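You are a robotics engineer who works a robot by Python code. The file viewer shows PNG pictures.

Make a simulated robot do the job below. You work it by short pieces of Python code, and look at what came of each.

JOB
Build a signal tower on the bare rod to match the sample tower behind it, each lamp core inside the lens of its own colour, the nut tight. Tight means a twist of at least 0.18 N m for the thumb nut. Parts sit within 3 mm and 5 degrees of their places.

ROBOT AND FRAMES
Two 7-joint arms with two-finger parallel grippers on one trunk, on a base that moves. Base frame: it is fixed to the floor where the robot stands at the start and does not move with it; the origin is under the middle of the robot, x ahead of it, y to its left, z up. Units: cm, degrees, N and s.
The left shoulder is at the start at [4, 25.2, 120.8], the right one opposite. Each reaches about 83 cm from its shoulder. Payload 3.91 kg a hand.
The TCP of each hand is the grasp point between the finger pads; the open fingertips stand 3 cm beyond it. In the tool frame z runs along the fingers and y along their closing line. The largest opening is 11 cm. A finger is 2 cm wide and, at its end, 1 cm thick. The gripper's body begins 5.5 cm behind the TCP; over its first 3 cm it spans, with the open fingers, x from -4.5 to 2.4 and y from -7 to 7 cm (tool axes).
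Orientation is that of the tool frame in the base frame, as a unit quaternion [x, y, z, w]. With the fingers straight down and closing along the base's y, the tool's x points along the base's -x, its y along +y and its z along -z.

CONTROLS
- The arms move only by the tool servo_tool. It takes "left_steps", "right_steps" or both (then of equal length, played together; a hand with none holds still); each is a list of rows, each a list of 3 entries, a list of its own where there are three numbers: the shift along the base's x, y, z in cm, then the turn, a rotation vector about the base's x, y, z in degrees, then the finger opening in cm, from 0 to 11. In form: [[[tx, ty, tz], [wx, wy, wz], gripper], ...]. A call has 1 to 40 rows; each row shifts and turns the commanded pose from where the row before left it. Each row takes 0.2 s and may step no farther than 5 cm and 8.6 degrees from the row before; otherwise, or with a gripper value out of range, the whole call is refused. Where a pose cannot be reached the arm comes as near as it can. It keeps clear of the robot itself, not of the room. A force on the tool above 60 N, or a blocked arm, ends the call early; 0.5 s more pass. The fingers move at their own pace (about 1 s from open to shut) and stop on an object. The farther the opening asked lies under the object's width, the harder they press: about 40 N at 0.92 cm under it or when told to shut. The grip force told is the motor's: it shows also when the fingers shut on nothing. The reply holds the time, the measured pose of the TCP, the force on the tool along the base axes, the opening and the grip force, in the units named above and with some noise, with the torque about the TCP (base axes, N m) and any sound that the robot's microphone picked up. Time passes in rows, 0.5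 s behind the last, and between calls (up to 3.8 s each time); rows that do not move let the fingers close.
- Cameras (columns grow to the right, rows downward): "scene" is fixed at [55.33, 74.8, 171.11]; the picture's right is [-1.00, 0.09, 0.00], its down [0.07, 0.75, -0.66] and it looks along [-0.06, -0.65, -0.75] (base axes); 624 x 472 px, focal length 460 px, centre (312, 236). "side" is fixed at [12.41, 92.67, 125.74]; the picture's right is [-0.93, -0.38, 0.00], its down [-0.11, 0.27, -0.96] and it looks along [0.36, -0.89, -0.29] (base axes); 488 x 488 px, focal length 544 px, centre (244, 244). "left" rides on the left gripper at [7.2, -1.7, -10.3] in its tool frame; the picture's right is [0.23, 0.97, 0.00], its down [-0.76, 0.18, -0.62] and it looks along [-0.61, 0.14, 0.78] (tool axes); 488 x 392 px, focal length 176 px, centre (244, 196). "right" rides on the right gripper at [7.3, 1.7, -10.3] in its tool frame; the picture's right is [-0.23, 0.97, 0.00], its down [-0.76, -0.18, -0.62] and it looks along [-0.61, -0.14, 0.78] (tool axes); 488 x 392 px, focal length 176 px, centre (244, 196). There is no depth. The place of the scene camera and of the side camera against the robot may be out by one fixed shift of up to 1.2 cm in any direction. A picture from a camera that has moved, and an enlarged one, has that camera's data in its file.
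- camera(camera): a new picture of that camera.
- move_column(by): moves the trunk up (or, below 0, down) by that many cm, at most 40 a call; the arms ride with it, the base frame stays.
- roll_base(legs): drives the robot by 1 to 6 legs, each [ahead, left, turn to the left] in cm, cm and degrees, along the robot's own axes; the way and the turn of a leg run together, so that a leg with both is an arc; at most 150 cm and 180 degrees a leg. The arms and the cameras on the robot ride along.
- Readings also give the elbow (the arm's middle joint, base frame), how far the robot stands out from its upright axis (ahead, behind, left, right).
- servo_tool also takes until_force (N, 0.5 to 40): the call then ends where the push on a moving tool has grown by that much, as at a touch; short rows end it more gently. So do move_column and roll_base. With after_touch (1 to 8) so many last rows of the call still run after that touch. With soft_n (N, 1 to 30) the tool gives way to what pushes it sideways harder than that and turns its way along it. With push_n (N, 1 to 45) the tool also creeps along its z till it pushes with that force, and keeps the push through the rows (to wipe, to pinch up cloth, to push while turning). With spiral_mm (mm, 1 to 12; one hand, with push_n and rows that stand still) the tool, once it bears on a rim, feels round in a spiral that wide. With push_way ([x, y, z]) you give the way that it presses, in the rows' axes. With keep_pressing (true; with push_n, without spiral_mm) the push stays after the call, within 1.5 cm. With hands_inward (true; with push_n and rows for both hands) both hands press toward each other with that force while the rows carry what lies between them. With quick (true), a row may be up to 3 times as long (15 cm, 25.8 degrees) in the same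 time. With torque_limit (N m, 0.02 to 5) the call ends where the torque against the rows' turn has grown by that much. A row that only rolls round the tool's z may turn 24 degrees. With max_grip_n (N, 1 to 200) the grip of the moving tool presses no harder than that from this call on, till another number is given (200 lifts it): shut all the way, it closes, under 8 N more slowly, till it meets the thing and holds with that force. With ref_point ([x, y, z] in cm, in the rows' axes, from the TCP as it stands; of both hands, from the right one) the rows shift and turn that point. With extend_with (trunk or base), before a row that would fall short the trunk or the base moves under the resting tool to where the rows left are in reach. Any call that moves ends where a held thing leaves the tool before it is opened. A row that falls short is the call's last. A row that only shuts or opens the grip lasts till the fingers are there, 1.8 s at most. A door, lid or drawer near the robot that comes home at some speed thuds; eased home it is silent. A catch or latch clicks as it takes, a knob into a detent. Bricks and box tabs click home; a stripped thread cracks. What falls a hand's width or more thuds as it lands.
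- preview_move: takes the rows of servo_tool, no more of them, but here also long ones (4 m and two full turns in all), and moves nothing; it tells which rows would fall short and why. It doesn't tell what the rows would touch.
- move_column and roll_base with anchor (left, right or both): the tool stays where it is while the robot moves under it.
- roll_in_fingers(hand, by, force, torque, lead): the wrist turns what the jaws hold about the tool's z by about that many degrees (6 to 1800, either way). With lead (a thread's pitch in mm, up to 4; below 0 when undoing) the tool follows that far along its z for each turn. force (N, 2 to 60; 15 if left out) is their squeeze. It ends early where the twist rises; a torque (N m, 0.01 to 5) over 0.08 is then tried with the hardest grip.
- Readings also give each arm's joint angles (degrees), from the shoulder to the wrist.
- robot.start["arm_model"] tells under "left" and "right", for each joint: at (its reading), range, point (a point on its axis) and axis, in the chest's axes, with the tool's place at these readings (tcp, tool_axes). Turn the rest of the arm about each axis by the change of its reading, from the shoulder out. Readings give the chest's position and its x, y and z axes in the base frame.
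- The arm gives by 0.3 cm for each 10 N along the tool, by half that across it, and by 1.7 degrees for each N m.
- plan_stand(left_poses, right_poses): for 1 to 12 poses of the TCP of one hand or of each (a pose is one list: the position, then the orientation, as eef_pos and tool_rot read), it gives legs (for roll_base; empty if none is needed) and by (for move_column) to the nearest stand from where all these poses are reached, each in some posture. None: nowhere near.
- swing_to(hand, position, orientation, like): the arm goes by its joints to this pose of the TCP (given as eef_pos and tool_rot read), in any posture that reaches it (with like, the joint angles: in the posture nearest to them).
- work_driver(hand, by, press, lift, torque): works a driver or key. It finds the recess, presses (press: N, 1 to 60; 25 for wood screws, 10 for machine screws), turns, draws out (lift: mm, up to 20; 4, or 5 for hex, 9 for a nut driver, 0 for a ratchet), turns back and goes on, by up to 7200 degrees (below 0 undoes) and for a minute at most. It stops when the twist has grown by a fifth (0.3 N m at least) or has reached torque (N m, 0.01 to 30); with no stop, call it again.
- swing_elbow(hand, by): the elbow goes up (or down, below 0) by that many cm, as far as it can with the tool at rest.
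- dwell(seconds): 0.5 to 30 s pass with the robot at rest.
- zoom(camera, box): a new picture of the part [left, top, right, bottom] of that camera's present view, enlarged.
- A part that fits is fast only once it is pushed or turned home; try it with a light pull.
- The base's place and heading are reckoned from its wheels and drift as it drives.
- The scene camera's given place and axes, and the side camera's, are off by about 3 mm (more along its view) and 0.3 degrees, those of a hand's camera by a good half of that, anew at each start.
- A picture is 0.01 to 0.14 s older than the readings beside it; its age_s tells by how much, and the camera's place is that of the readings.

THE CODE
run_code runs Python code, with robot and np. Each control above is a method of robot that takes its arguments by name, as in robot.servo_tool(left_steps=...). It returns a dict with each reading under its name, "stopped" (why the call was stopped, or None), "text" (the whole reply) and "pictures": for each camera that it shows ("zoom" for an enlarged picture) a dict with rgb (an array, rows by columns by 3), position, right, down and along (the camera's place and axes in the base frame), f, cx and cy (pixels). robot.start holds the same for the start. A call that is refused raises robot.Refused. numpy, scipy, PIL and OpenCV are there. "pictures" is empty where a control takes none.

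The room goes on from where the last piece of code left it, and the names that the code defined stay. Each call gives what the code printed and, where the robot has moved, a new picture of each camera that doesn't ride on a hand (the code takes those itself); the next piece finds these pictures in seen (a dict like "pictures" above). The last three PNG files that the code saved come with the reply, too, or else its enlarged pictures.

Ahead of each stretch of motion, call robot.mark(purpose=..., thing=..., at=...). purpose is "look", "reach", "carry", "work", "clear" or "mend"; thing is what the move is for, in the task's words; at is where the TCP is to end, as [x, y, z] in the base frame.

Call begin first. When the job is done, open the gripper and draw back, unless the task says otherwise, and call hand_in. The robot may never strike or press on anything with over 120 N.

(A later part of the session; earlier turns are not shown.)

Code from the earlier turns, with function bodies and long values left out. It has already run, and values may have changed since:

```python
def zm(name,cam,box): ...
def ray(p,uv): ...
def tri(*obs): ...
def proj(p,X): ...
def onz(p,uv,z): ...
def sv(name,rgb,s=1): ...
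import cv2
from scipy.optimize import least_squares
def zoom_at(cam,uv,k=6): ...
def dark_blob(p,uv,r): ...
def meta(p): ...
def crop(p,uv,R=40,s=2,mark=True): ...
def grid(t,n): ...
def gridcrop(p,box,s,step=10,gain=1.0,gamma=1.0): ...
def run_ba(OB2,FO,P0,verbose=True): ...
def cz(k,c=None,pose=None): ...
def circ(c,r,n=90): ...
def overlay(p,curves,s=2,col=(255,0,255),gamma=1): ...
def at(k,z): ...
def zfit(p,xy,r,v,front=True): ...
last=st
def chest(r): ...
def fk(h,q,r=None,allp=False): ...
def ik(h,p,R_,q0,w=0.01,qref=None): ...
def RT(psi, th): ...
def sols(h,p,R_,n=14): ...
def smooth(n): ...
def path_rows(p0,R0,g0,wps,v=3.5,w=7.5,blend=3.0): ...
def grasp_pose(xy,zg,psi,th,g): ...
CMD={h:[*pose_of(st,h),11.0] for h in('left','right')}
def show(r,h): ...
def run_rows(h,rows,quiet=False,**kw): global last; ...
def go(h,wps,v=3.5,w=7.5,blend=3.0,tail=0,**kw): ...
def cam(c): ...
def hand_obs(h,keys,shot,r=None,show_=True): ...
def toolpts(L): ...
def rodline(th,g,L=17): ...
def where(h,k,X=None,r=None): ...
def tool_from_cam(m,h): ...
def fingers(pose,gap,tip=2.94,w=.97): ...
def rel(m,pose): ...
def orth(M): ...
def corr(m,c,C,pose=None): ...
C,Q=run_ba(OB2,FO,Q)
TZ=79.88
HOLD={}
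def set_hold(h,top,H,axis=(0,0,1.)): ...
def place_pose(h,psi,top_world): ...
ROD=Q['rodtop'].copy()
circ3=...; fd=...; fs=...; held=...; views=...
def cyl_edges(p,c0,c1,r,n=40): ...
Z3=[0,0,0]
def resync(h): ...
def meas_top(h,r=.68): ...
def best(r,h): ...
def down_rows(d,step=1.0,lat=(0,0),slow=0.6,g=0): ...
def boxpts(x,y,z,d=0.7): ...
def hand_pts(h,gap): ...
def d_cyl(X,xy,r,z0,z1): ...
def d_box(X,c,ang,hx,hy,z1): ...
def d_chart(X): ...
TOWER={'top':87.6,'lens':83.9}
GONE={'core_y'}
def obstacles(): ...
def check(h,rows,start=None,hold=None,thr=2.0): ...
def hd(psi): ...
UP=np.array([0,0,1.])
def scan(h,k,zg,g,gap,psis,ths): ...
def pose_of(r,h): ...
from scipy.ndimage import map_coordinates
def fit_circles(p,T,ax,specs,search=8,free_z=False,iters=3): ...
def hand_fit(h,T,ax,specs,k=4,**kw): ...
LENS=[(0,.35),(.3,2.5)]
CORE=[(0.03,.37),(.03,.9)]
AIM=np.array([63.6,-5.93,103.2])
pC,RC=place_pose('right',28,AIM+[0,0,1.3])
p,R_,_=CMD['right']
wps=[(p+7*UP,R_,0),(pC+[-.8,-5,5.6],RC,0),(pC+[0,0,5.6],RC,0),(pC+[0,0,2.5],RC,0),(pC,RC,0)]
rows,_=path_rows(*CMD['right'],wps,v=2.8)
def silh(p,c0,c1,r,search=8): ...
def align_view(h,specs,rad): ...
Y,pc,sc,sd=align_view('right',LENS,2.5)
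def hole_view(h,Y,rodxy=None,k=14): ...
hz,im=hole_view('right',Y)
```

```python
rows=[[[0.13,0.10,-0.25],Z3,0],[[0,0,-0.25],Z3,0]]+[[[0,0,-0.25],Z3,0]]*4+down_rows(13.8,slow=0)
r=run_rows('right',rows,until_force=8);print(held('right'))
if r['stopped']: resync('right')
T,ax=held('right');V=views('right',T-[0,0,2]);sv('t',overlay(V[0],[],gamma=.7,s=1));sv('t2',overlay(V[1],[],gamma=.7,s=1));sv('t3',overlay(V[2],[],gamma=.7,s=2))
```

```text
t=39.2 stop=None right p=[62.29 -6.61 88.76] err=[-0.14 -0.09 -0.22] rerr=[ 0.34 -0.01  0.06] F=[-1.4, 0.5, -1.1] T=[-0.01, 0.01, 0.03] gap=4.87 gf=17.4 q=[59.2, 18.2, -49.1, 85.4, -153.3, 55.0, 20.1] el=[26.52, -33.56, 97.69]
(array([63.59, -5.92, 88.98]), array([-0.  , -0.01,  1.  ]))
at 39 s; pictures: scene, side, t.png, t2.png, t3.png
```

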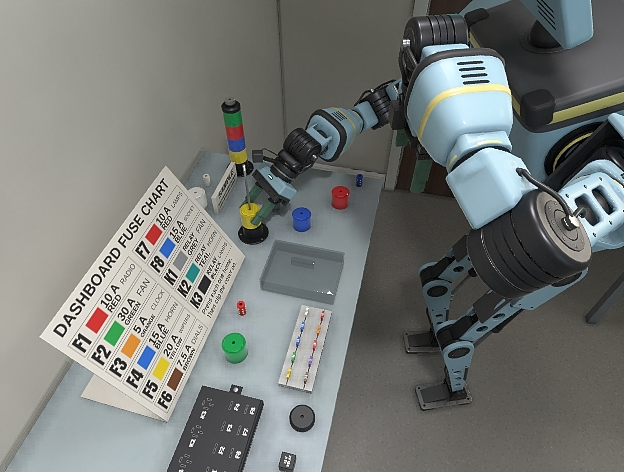

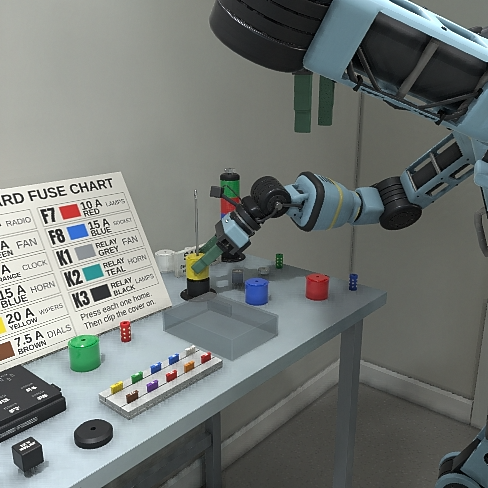

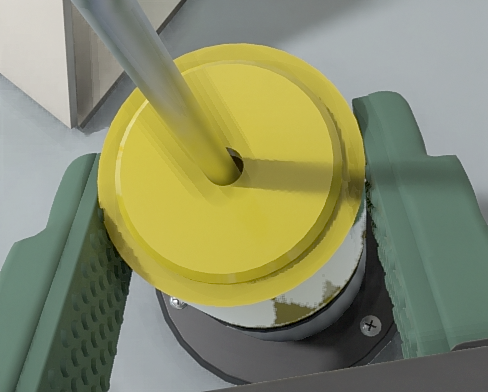

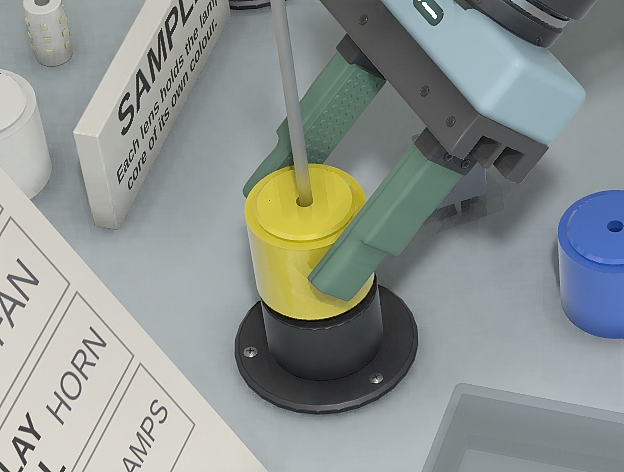

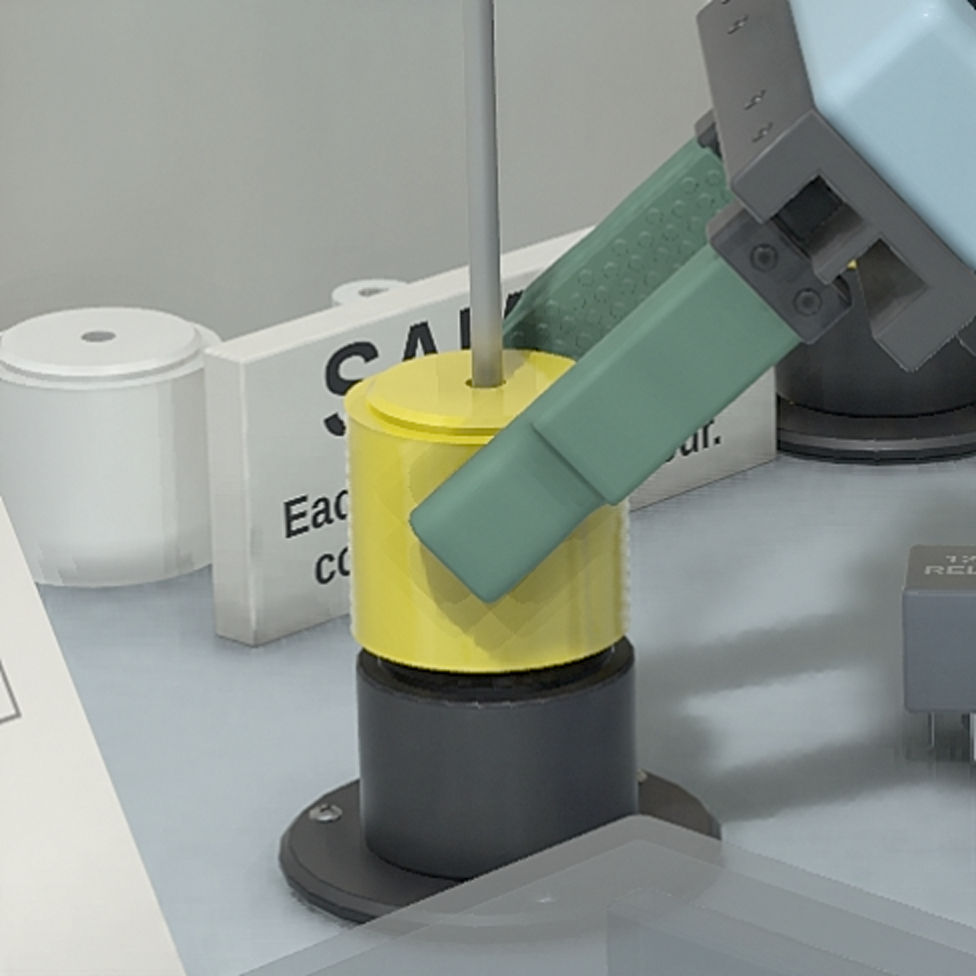

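```python
def seat(h,rows,F=6):
    p0_,R0_,g=CMD[h];p0_=p0_.copy();b0=pose_of(last,h)[0]
    r=run_rows(h,rows,until_force=F)
    if r['stopped']:
        CMD[h][0][2]=p0_[2]+(pose_of(last,h)[0]-b0)[2]
    print(held(h));return r
def tower_view(z):
    a=corr(zoom_at('scene',proj(fs,np.r_[ROD[:2],z])),'scene',C);b=corr(zoom_at('side',proj(fd,np.r_[ROD[:2],z])),'side',C)
    cur=[circ(np.r_[ROD[:2],83.88+4.2*i],2.5,60) for i in range(5)]
    sv('t2',overlay(a,[],gamma=.7,s=1));sv('t3',overlay(b,cur,gamma=.7,s=2));return a,b
r=seat('right',[[[-0.06,0,-0.2],Z3,0]]+[[[0,0,-0.15],Z3,0]]*5)
tower_view(85);
```

```text
t=40.5 stop=None right p=[62.29 -6.6  88.23] err=[-0.08 -0.07  0.2 ] rerr=[ 0.2  -0.05  0.11] F=[-0.4, -0.1, 4.4] T=[-0.07, 0.04, 0.0] gap=4.87 gf=17.6 q=[58.8, 18.1, -49.2, 84.7, -153.6, 54.0, 19.9] el=[26.42, -33.16, 97.47]
(array([63.59, -5.9 , 88.45]), array([-0., -0.,  1.]))
at 41 s; pictures: scene, side, t2.png, t3.png
```

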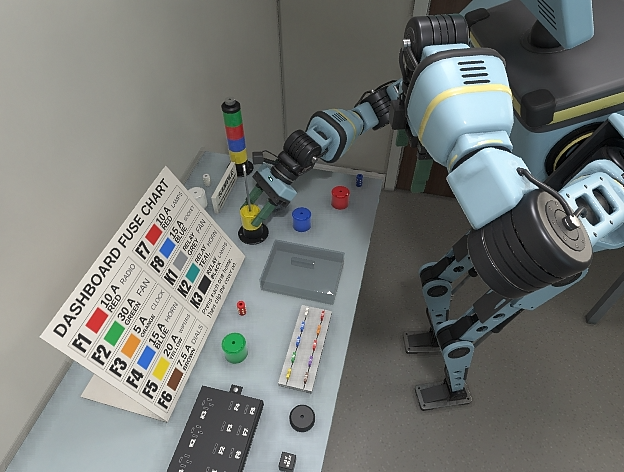

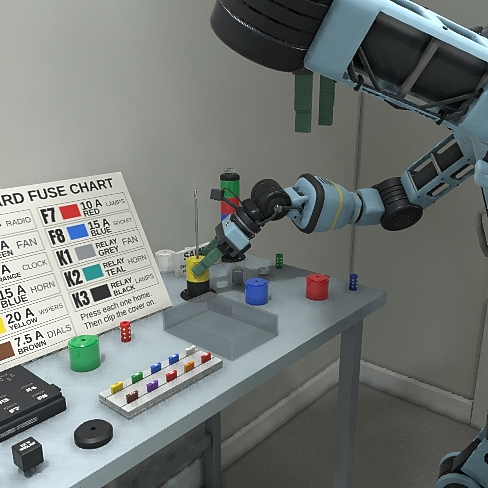

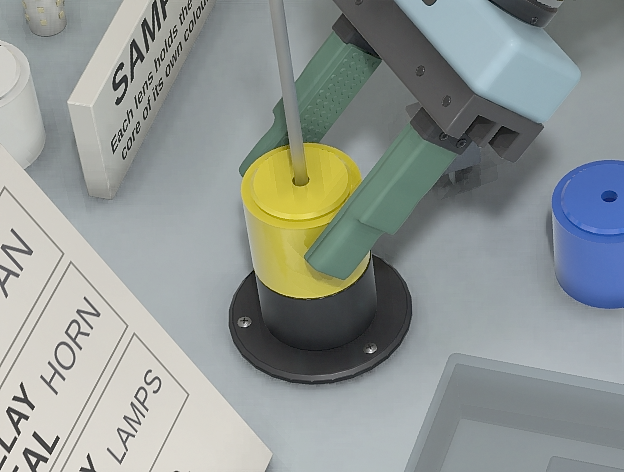

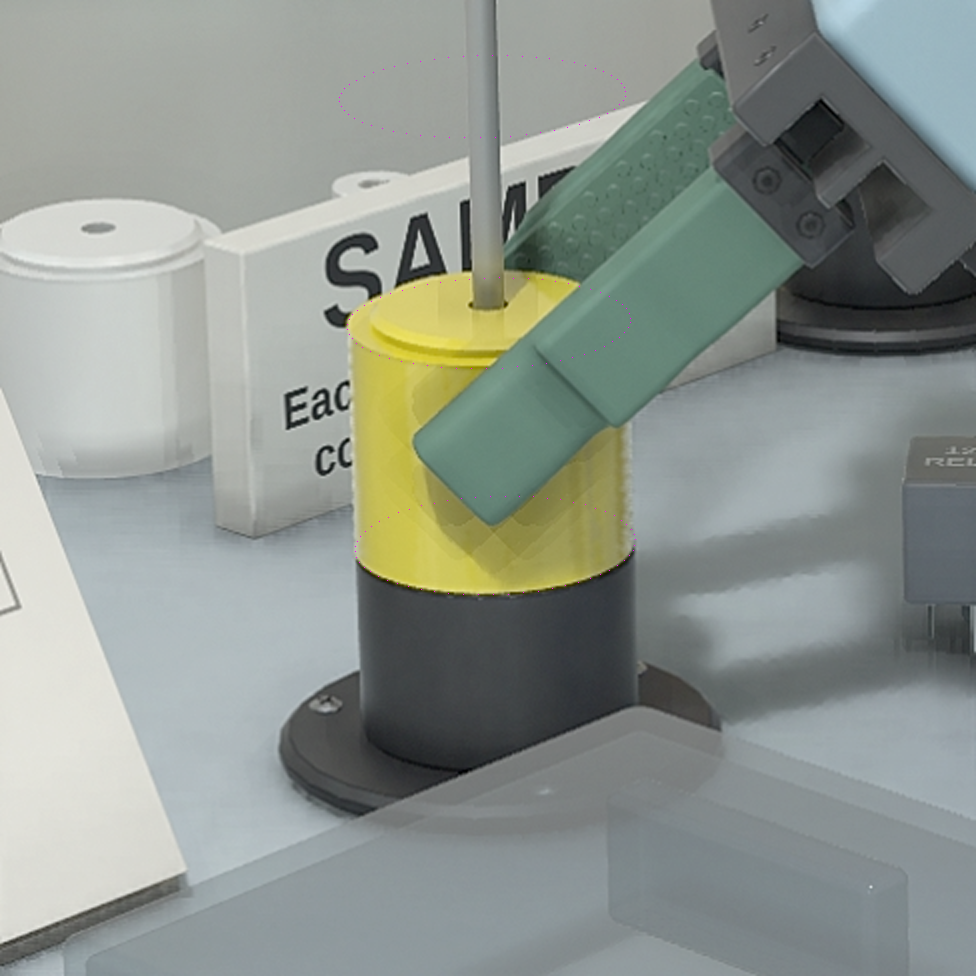

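```python
CMD['right'][0]=CMD['right'][0]+[-.08,-.08,-.1]
TOWER.update(top=88.3,lens=88.08)
p,R_,_=CMD['right']
def try_ik(h,poses,q=None):
    q=np.array(q if q is not None else last[h+'_joint angles'])
    for pp,RR in poses: q,e=ik(h,pp,RR,q)
    return q.round(0),round(e,2),fk(h,q,allp=True)[2][3].round(0)
for psi in(10,25,40):
    pg,Rg=grasp_pose(Q['core_b'],TZ+2.15,psi,48,1.8)
    wps=[(p-4*hd(28)+3.5*UP,R_,6.8),(pg+[1,0,8],Rg,4.5),(pg+2*UP,Rg,4.2),(pg,Rg,4.2)]
    rows,poses=path_rows(p,R_,6.6,wps,v=3.2)
    cl=check('right',rows,start=(p,R_,6.6));print(psi,try_ik('right',poses),robot.preview_move(right_steps=rows)['text'])
```

```text
17 rows; clearances {'tlens': (0.73, 0), 'core_b': (1.2, 15), 'table': (0.6, 16)}
10 (array([ -15.,  -21.,   11.,  138., -162.,   60.,  -39.]), np.float64(0.39), array([-11., -14.,  93.])) right hand would fall short: row 9, 10, 11, 12, 13, 14, 15, 16 (row 9: joint 5 at its end (1 is at the shoulder); short by 3.1 cm and 2.0 degrees; another posture of the arm reaches the last pose; with extend_with the robot looks for a place from which the rows are in reach)
17 rows; clearances {'tlens': (0.73, 0), 'core_b': (1.16, 14), 'table': (0.6, 16)}
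25 (array([ -13.,   32.,   -9.,  137., -162.,   49.,    5.]), np.float64(0.0), array([ -8., -42.,  95.])) right hand would fall short: row 12, 13 (row 12: joint 4, 5 at its end (1 is at the shoulder); short by 0.5 cm and 0.0 degrees; another posture of the arm reaches the last pose; with extend_with the robot looks for a place from which the rows are in reach)
17 rows; clearances {'tlens': (0.73, 0), 'core_b': (1.13, 14), 'table': (0.6, 16)}
40 (array([   3.,   65.,  -33.,  133., -162.,   31.,   26.]), np.float64(0.0), array([  2., -55., 105.])) every row is in reach
at 41 s; pictures: scene, side
```

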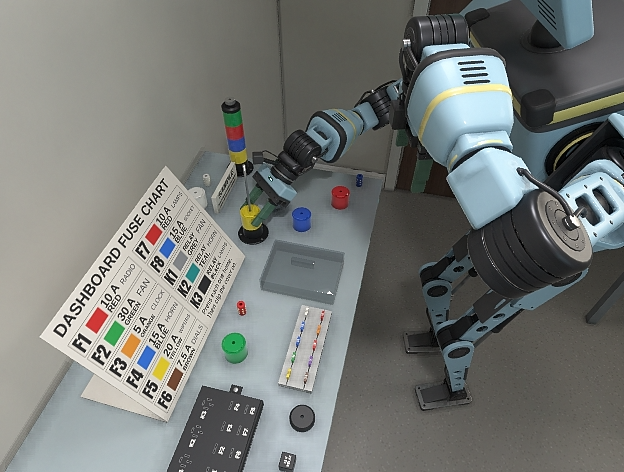

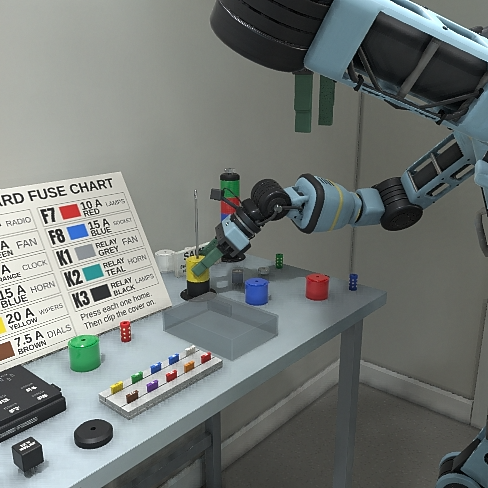

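```python
for psi in(45,55,65):
    pg,Rg=grasp_pose(Q['core_b'],TZ+2.15,psi,48,1.8)
    wps=[(p-4*hd(28)+3.5*UP,R_,6.8),(pg+[1,0,8],Rg,4.5),(pg+2*UP,Rg,4.2),(pg,Rg,4.2)]
    rows,poses=path_rows(p,R_,6.6,wps,v=3.2)
    cl=check('right',rows,start=(p,R_,6.6));q=np.array(last['right_joint angles']);qs=[]
    for pp,RR in poses: q,e=ik('right',pp,RR,q);qs.append(q)
    qs=np.array(qs);print(psi,qs[-1].round(0),'J5',qs[:,4].round(0),'J6',qs[:,5].round(0),robot.preview_move(right_steps=rows)['text'])
```

```text
17 rows; clearances {'tlens': (0.73, 0), 'core_b': (1.12, 14), 'table': (0.6, 16)}
45 [  12.   70.  -42.  131. -159.   26.   25.] J5 [-154. -154. -153. -152. -151. -149. -148. -146. -145. -144. -144. -146. -150. -154. -157. -158. -159.] J6 [55. 57. 59. 61. 62. 61. 59. 57. 54. 50. 44. 38. 33. 30. 28. 27. 26.] every row is in reach
17 rows; clearances {'tlens': (0.73, 0), 'core_b': (1.09, 14), 'table': (0.6, 16)}
55 [  23.   73.  -51.  128. -135.   20.    1.] J5 [-154. -154. -153. -151. -149. -146. -143. -140. -137. -134. -131. -129. -130. -132. -134. -135. -135.] J6 [55. 57. 59. 61. 60. 59. 57. 54. 50. 45. 39. 32. 27. 23. 22. 21. 20.] every row is in reach
17 rows; clearances {'tlens': (0.73, 0), 'core_b': (1.06, 14), 'table': (0.6, 16)}
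65 [  29.   74.  -55.  124. -104.   22.  -34.] J5 [-154. -154. -153. -150. -146. -142. -138. -133. -128. -122. -116. -109. -104. -103. -104. -104. -104.] J6 [55. 57. 59. 60. 59. 57. 54. 51. 47. 42. 37. 32. 27. 25. 23. 22. 22.] every row is in reach
at 41 s; pictures: scene, side
```

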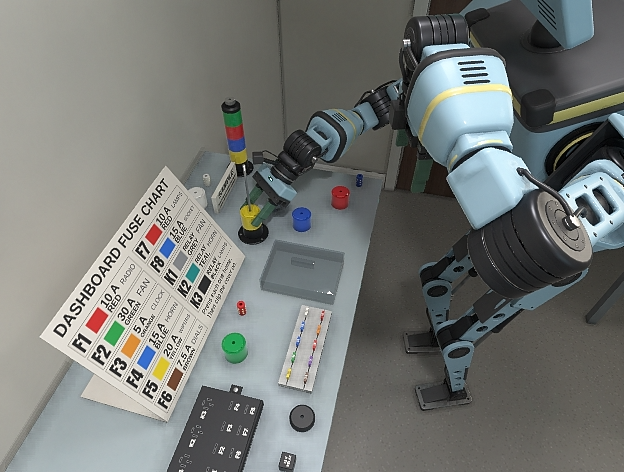

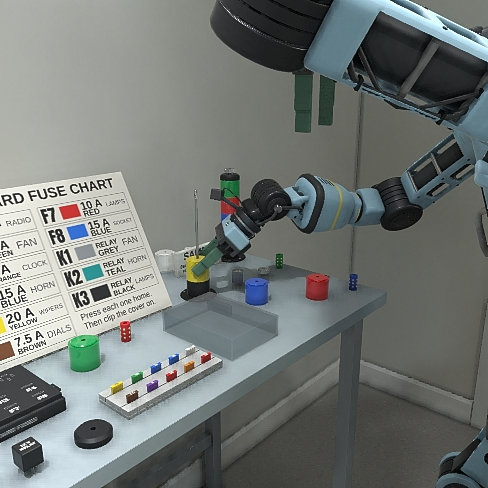

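```python
pg,Rg=grasp_pose(Q['core_b'],TZ+2.2,55,48,1.8)
wps=[(p-4*hd(28)+3.5*UP,R_,6.8),(pg+[1,0,8],Rg,4.5),(pg+2*UP,Rg,4.2),(pg,Rg,4.2)]
robot.mark(purpose='clear',thing='yellow lens',at=p.round(1).tolist())
run_rows('right',[[[0,0,.15],Z3,6.8]])
robot.mark(purpose='reach',thing='blue lamp core',at=pg.round(1).tolist())
r=go('right',wps,v=3.2)
print(pose_of(last,'right')[0]-CMD['right'][0])
Y,pc,im=hand_fit('right',Q['core_b'],UP,CORE,search=14);sv('t',im)
```

```text
t=41.3 stop=None right p=[62.43 -6.54 88.02] err=[ 0.14  0.07 -0.06] rerr=[ 0.09 -0.08  0.07] F=[-0.6, -0.3, 0.0] T=[0.02, 0.0, -0.01] gap=6.75 gf=0.0 q=[59.0, 17.9, -49.3, 84.2, -153.6, 53.9, 19.7] el=[26.8, -33.18, 97.46]
t=45.3 stop=None right p=[ 32.41 -23.36  83.05] err=[-0.02 -0.17 -0.23] rerr=[ 0.16  0.04 -0.02] F=[0.4, -0.1, -0.1] T=[-0.02, 0.0, 0.01] gap=4.29 gf=0.0 q=[19.1, 72.7, -47.0, 127.7, -133.0, 20.7, -2.0] el=[5.9, -56.3, 108.9]
[-0.02 -0.17 -0.23]
fit [ 33.13 -21.98  83.27] moved [-0.06  0.11  0.  ] res 0.55 145 tool [ 1.19 -0.2   1.01]
at 45 s; pictures: scene, side, t.png
```

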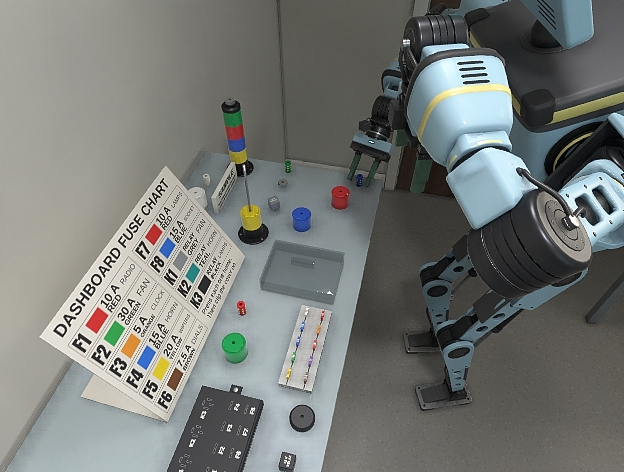

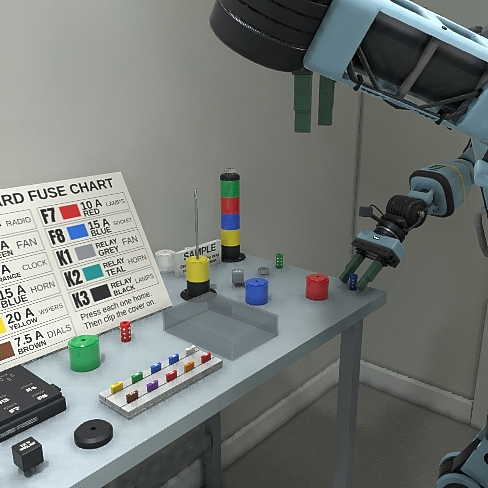

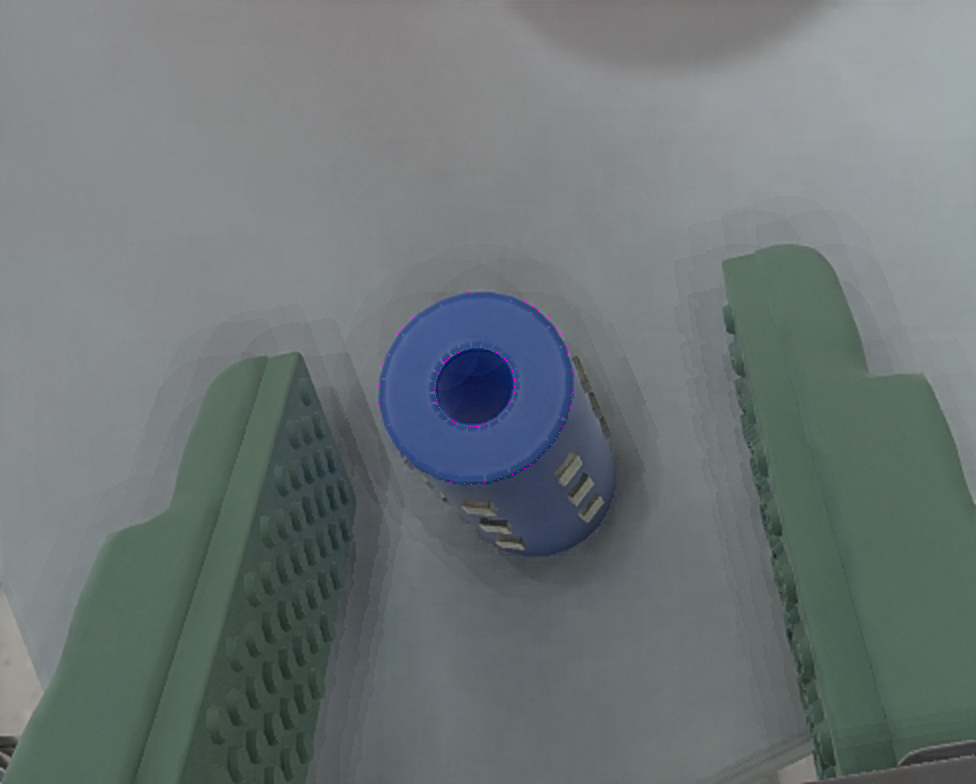

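```python
def close_on(h,Y,mid,along=None,dz=0,force=20):
    p_,R_=pose_of(last,h);d=R_[:,1]*((Y-p_)@R_[:,1]);d[2]+=dz
    rows=[[d.tolist(),Z3,mid],[Z3,Z3,0]] if np.linalg.norm(d)>.1 else [[Z3,Z3,0]]
    return run_rows(h,rows,max_grip_n=force)
r=close_on('right',Y,3.0,dz=.1)
Y,pc,im=hand_fit('right',Y,UP,CORE,search=14)
sv('t',overlay(pc,[circ(Y,.9),circ(Y-[0,0,3.4],.9)],gamma=.7))
set_hold('right',Y,3.4);GONE.add('core_b')
AIM=np.array([63.6,-5.93,103.2])
pC,RC=place_pose('right',30,AIM+[0,0,3.4+.8])
p,R_,_=CMD['right']
wps=[(p+[1,.7,8],R_,0),(pC+[-4,-2.5,1.5],RC,0),(pC,RC,0)]
rows,_=path_rows(*CMD['right'],wps,v=3.2)
cl=check('right',rows,hold=.9);print(robot.preview_move(right_steps=rows+[[[0,0,-15.5],Z3,0]])['text'])
```

```text
t=46.8 stop=None right p=[ 32.34 -23.26  83.22] err=[ 0.07 -0.19 -0.16] rerr=[ 0.23  0.01 -0.18] F=[1.3, 0.0, -0.2] T=[-0.01, 0.03, 0.02] gap=1.66 gf=18.5 q=[18.8, 72.7, -46.5, 128.1, -133.6, 21.1, -1.3] el=[5.9, -56.3, 108.9]
fit [ 33.18 -22.06  83.27] moved [ 0.05 -0.08  0.  ] res 0.62 145 tool [ 1.01 -0.    1.06]
18 rows; clearances {'table': (0.41, 0), 'rod': (0.95, 17)}
every row is in reach
at 47 s; pictures: scene, side, t.png
```

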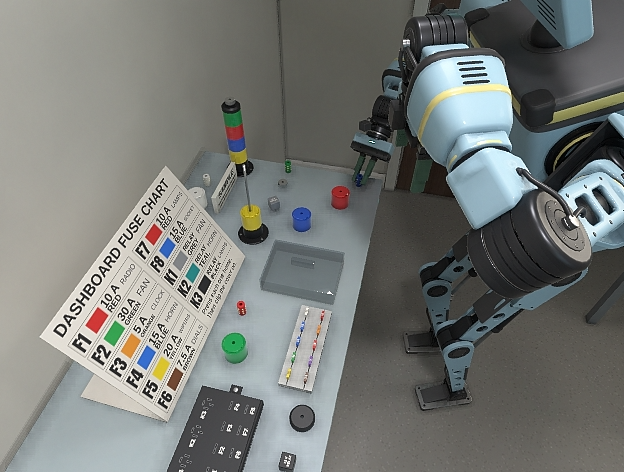

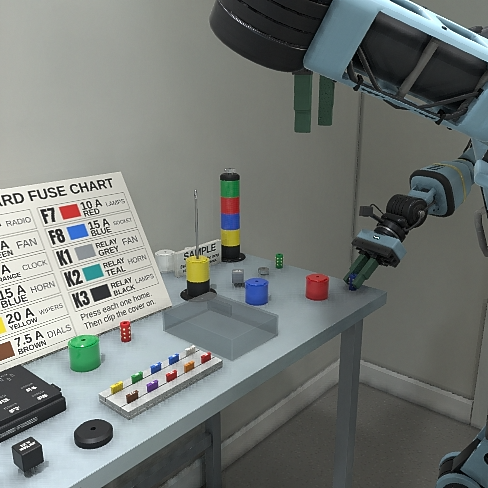

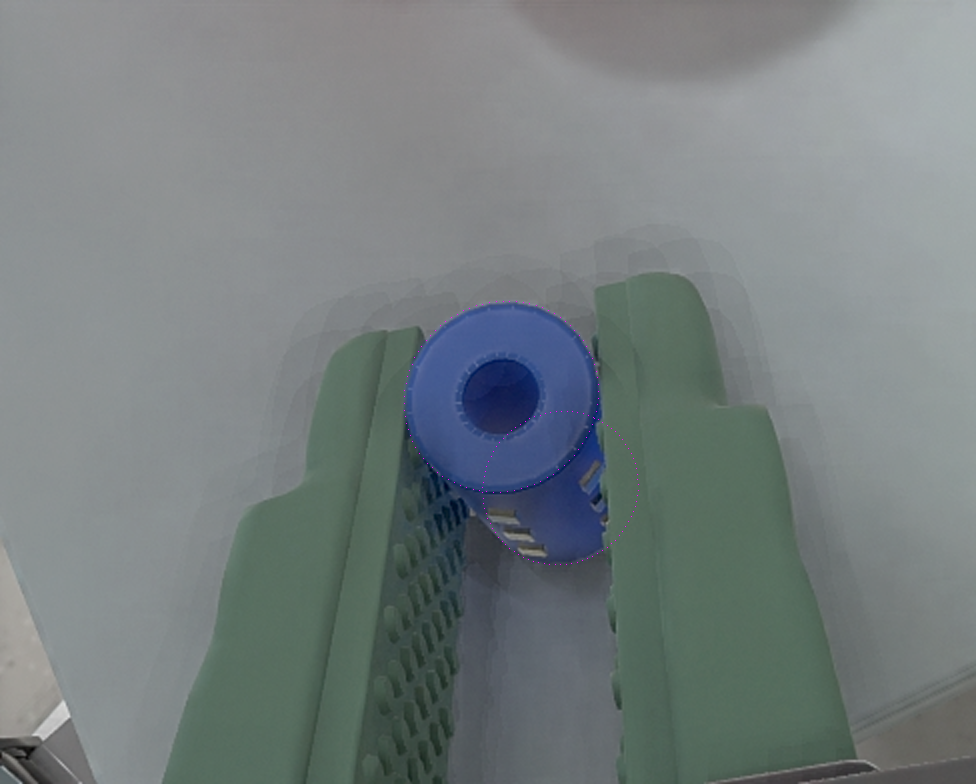

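```python
robot.mark(purpose='carry',thing='blue lamp core',at=(pC-[0,0,15.6]).round(1).tolist())
wps=[(a+[0,.08,.1],b,c) for a,b,c in wps]
r=go('right',wps,v=3.2,tail=1)
Y,pc,sc,sd=align_view('right',CORE,.9)
```

```text
t=50.7 stop=None right p=[ 62.42  -6.69 107.4 ] err=[ 0.09 -0.1  -0.05] rerr=[-0.26  0.04  0.05] F=[-0.1, 0.0, -0.5] T=[0.01, -0.01, -0.01] gap=1.66 gf=18.2 q=[77.6, 20.8, -47.4, 95.3, -139.1, 75.1, 22.7] el=[32.66, -35.03, 106.57]
fit [ 63.7   -5.95 107.44] moved [0.01 0.   0.  ] res 0.61 145 tool [ 1.02 -0.    1.07]
scene fit [ 63.71  -6.17 107.44] 0.48 tri (array([ 63.68,  -5.99, 107.57]), [0.014, 0.014]) ROD [ 63.62  -5.98 103.21]
side: part edges [0.13 0.11] rod edges [-0.03  0.03] part-rod predicted -0.09509689957065455
at 51 s; pictures: scene, side, t.png, t2.png, t3.png
```

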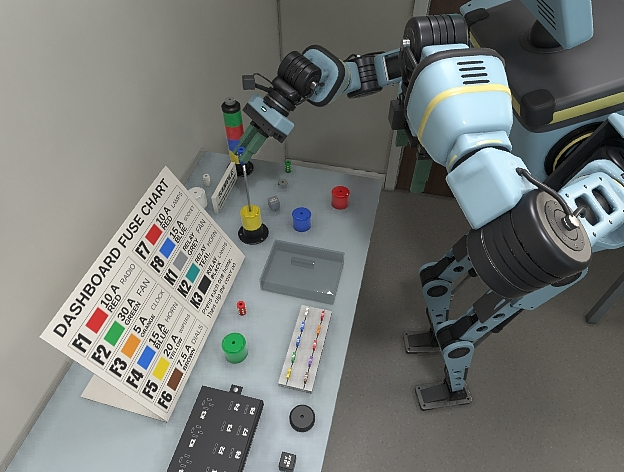

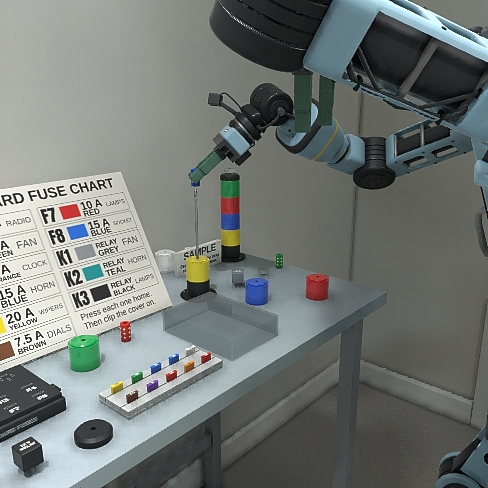

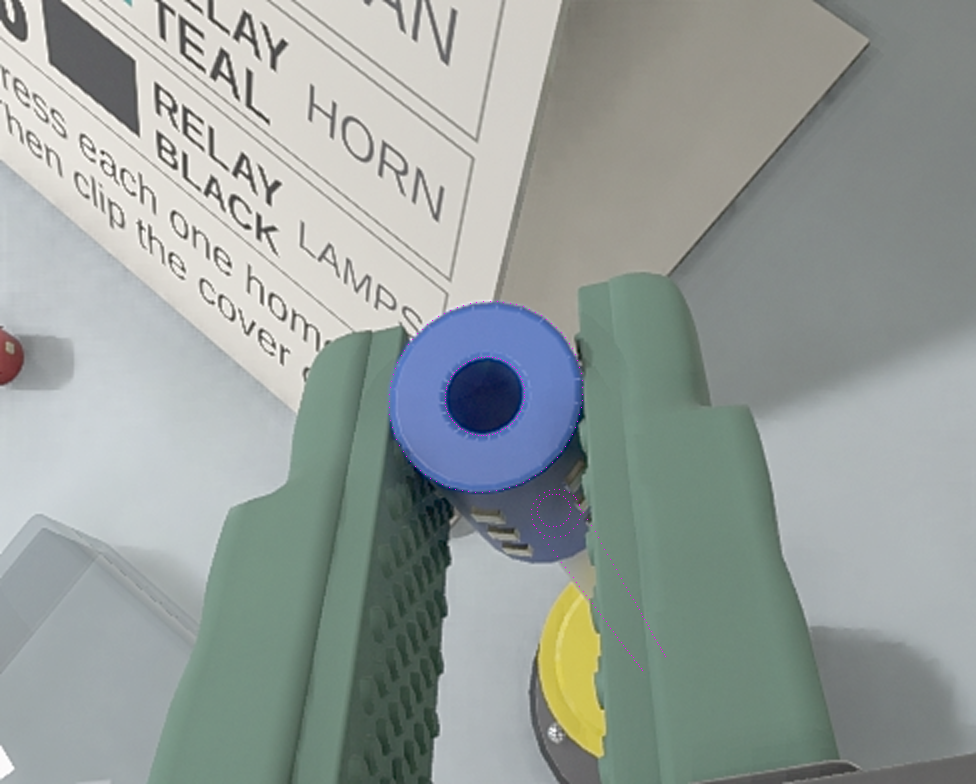

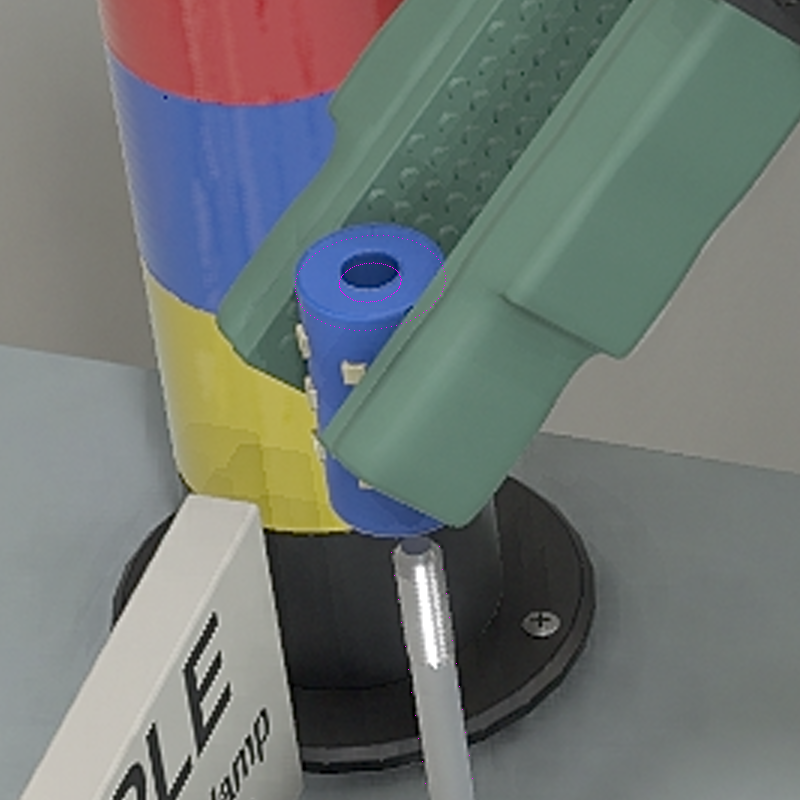

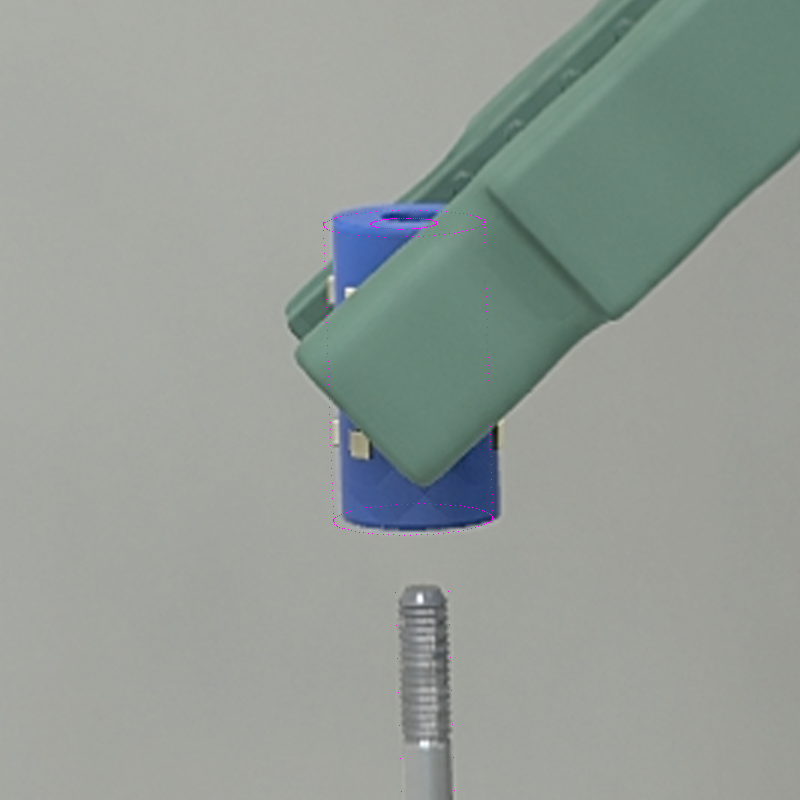

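```python
def thread(h,lat,total,first=1.6,F=9):
    n=int(round(first/.27))
    rows=[[[lat[0],lat[1],-first/n],Z3,0]]+[[[0,0,-first/n],Z3,0]]*(n-1)+down_rows(total-first,slow=.6)
    return seat(h,rows,F)
r=thread('right',(-.04,.04),15.65)
tower_view(89);
```

```text
t=58.0 stop=None right p=[62.2  -6.6  91.73] err=[-0.09 -0.05 -0.07] rerr=[-0.03 -0.01  0.13] F=[0.4, -0.4, 1.3] T=[-0.01, 0.01, -0.04] gap=1.64 gf=18.4 q=[63.6, 21.0, -52.2, 88.3, -148.8, 56.9, 21.1] el=[28.08, -35.0, 99.85]
(array([63.47, -5.86, 91.78]), array([-0.,  0.,  1.]))
at 58 s; pictures: scene, side, t2.png, t3.png
```

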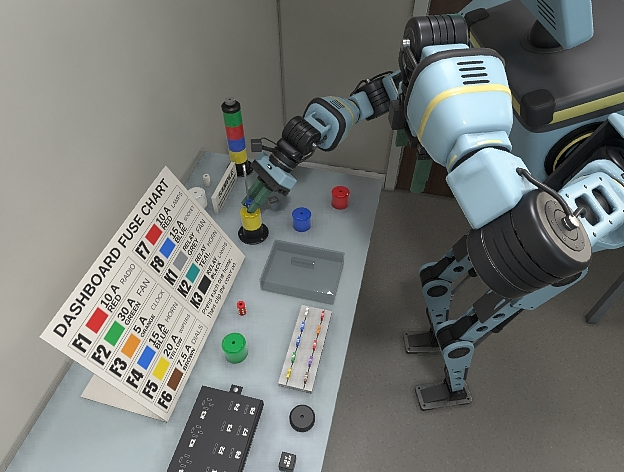

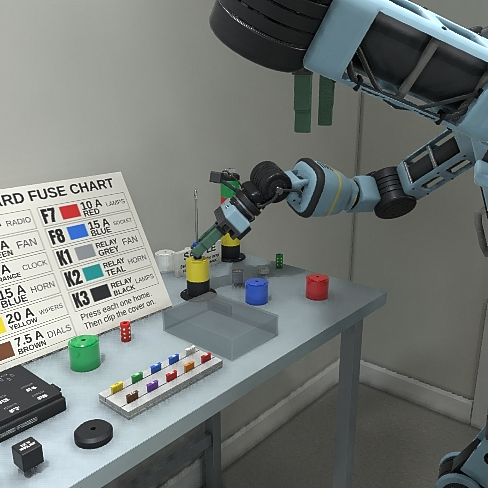

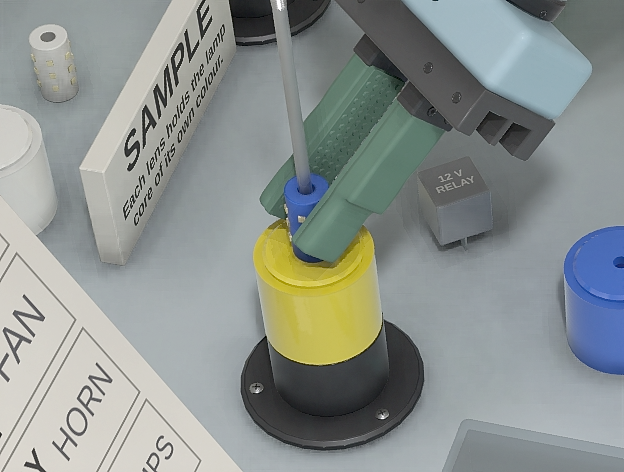

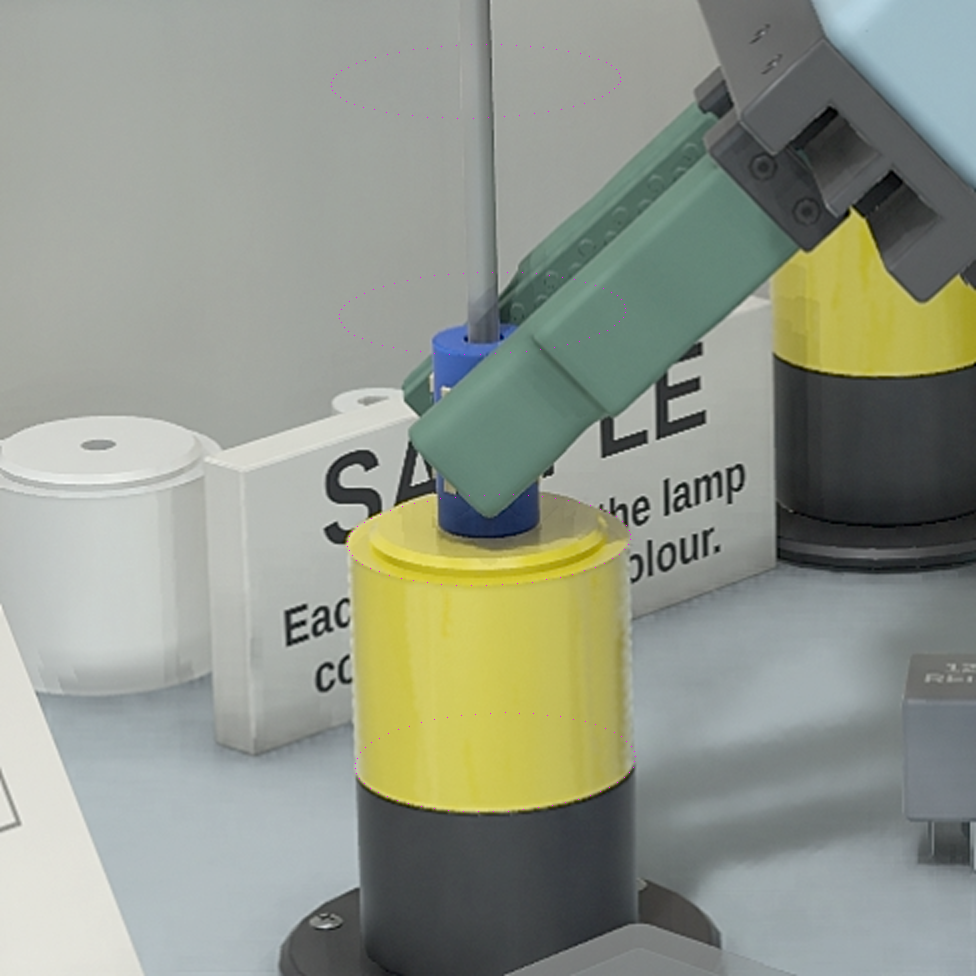

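```python
TOWER.update(top=91.8,lens=88.08)
def reach(h,wps,g_open,thing_clear,thing,v=2.8,minc=.55,lift=0.0,dry=False):
    p,R_,_=CMD[h];p=p+[0,0,lift]
    rows,poses=path_rows(p,R_,g_open,wps,v=v)
    cl=check(h,rows,start=(p,R_,g_open));pv=robot.preview_move(**{h+'_steps':[[[0,0,lift],Z3,g_open]]+rows})['text'];print(pv,try_ik(h,poses))
    assert min(v_[0] for v_ in cl.values())>minc and pv.startswith('every')
    if dry:return
    robot.mark(purpose='clear',thing=thing_clear,at=p.round(1).tolist())
    run_rows(h,[[[0,0,lift],Z3,g_open]])
    robot.mark(purpose='reach',thing=thing,at=wps[-1][0].round(1).tolist())
    return go(h,wps,v=v)
p,R_,_=CMD['right']
pg,Rg=grasp_pose(Q['lens_b'],TZ+3.0,32,47,2.0)
wps=[(p-4*hd(30)+1.5*UP,R_,5),(pg+7*UP,Rg,7.2),(pg+2*UP,Rg,7.0),(pg,Rg,7.0)]
r=reach('right',wps,3.6,'blue lamp core','blue lens',v=2.6)
Y,pc,im=hand_fit('right',Q['lens_b'],UP,LENS,search=14,free_z=True);sv('t',im)
```

```text
12 rows; clearances {'rod': (1.35, 0), 'tcore': (0.75, 0), 'tlens': (0.73, 0), 'lens_b': (1.0, 10), 'table': (1.59, 11), 'lens_r': (1.7, 11)}
every row is in reach (array([  46.,   32.,  -55.,  109., -161.,   56.,   30.]), np.float64(0.0), array([ 19., -41.,  95.]))
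t=58.6 stop=None right p=[62.19 -6.57 91.61] err=[-0.1  -0.02 -0.19] rerr=[-0.13 -0.03  0.09] F=[0.3, -1.0, 0.0] T=[-0.01, 0.02, 0.01] gap=3.54 gf=0.0 q=[63.5, 21.0, -52.2, 88.3, -148.9, 56.8, 21.1] el=[27.92, -34.94, 99.48]
t=61.4 stop=None right p=[49.45 -8.61 84.15] err=[-0.08 -0.   -0.09] rerr=[-0.06 -0.12  0.24] F=[-0.3, -0.3, -0.1] T=[-0.05, -0.03, 0.02] gap=7.09 gf=0.0 q=[45.2, 31.6, -54.6, 108.8, -161.4, 55.4, 29.8] el=[18.81, -40.34, 95.46]
fit [50.75 -7.84 84.33] moved [-0.02 -0.   -0.06] res 0.28 145 tool [1.15 0.04 0.99]
at 61 s; pictures: scene, side, t.png
```

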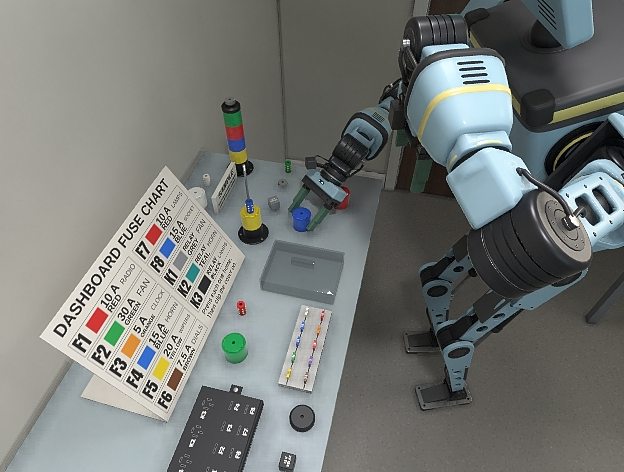

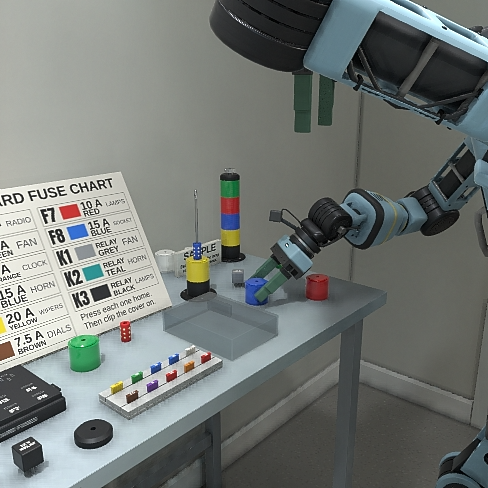

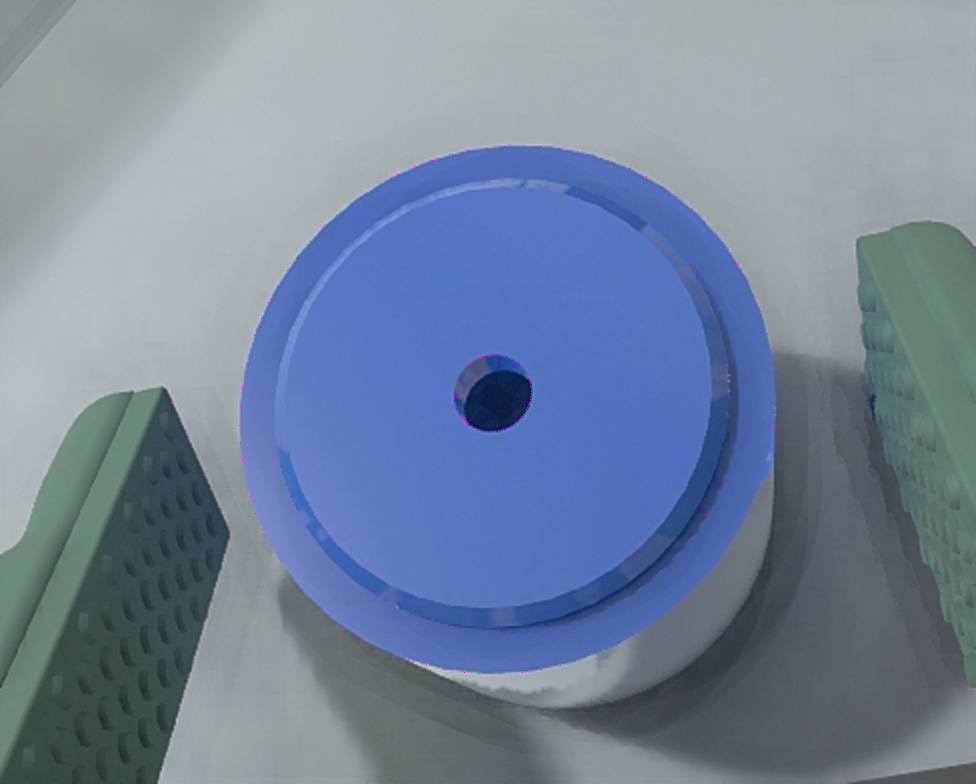

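```python
def lens_over(h,k,Y,psi,name,seatz,bias=(0,0,0),side=None):
    r=close_on(h,Y,6.0)
    Y,pc,im=hand_fit(h,Y,UP,LENS,free_z=True,search=10)
    assert 4.6<r[h+'_finger_gap']<5.1
    set_hold(h,Y,4.5);GONE.add(k)
    pC,RC=place_pose(h,psi,AIM+np.array(bias)+[0,0,1.2])
    p,R_,_=CMD[h];d=p-pC;d[2]=0;d*=5/np.linalg.norm(d)
    wps=[(p+7*UP-d*.1,R_,0),(pC+d+5.6*UP,RC,0),(pC+5.6*UP,RC,0),(pC+2.5*UP,RC,0),(pC,RC,0)]
    rows,_=path_rows(*CMD[h],wps,v=2.8)
    cl=check(h,rows,hold=2.5);pv=robot.preview_move(**{h+'_steps':rows+[[[0,0,seatz-104.4],Z3,0]]})['text'];print(pv)
    assert min([v[0] for k_,v in cl.items() if k_!='table']+[9])>.9 and pv.startswith('every')
    robot.mark(purpose='carry',thing=name,at=(pC+[0,0,seatz-104.4]).round(1).tolist())
    go(h,wps,v=2.8,tail=1)
    Y,pc,sc,sd=align_view(h,LENS,2.5)
    hz,im=hole_view(h,Y);sv('t',im)
    print(proj(hz,ROD-[0,0,.15])*2,[(proj(hz,ROD+d)-proj(hz,ROD))*2 for d in np.eye(3)*.1])
    return Y,hz
Y,hz=lens_over('right','lens_b',Y,30,'blue lens',92.58,bias=(.05,.03,.05))
```

```text
t=62.9 stop=None right p=[49.46 -8.59 84.17] err=[-0.07  0.02 -0.08] rerr=[-0.06 -0.12  0.24] F=[0.1, -0.2, -0.4] T=[0.05, 0.04, -0.01] gap=4.92 gf=19.7 q=[45.2, 31.6, -54.6, 108.8, -161.4, 55.3, 29.7] el=[18.81, -40.34, 95.46]
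fit [50.75 -7.78 84.37] moved [-0.    0.06  0.04] res 0.32 145 tool [ 1.19 -0.    0.98]
17 rows; clearances {'table': (0.3, 0), 'lens_r': (1.88, 0), 'rod': (1.63, 13)}
every row is in reach
t=66.6 stop=None right p=[ 62.39  -6.65 104.23] err=[ 0.06  0.01 -0.01] rerr=[-0.24  0.06  0.07] F=[-0.2, 0.3, -1.1] T=[-0.03, -0.07, 0.0] gap=4.91 gf=19.2 q=[74.1, 20.3, -47.4, 94.4, -141.3, 73.5, 21.5] el=[31.6, -34.68, 104.57]
fit [ 63.71  -5.89 104.43] moved [ 0.  0. -0.] res 0.32 145 tool [ 1.19 -0.    0.98]
scene fit [ 63.78  -6.16 104.43] 0.22 tri (array([ 63.72,  -5.93, 104.6 ]), [0.042, 0.042]) ROD [ 63.62  -5.98 103.21]
side: part edges [-0.04  0.07] rod edges [-0.03  0.05] part-rod predicted -0.12414866043070129
[571.37 518.42] [array([ 12.71, -32.97]), array([-32.77, -11.06]), array([-6.21, -9.49])]
at 67 s; pictures: scene, side, t2.png, t3.png, t.png
```

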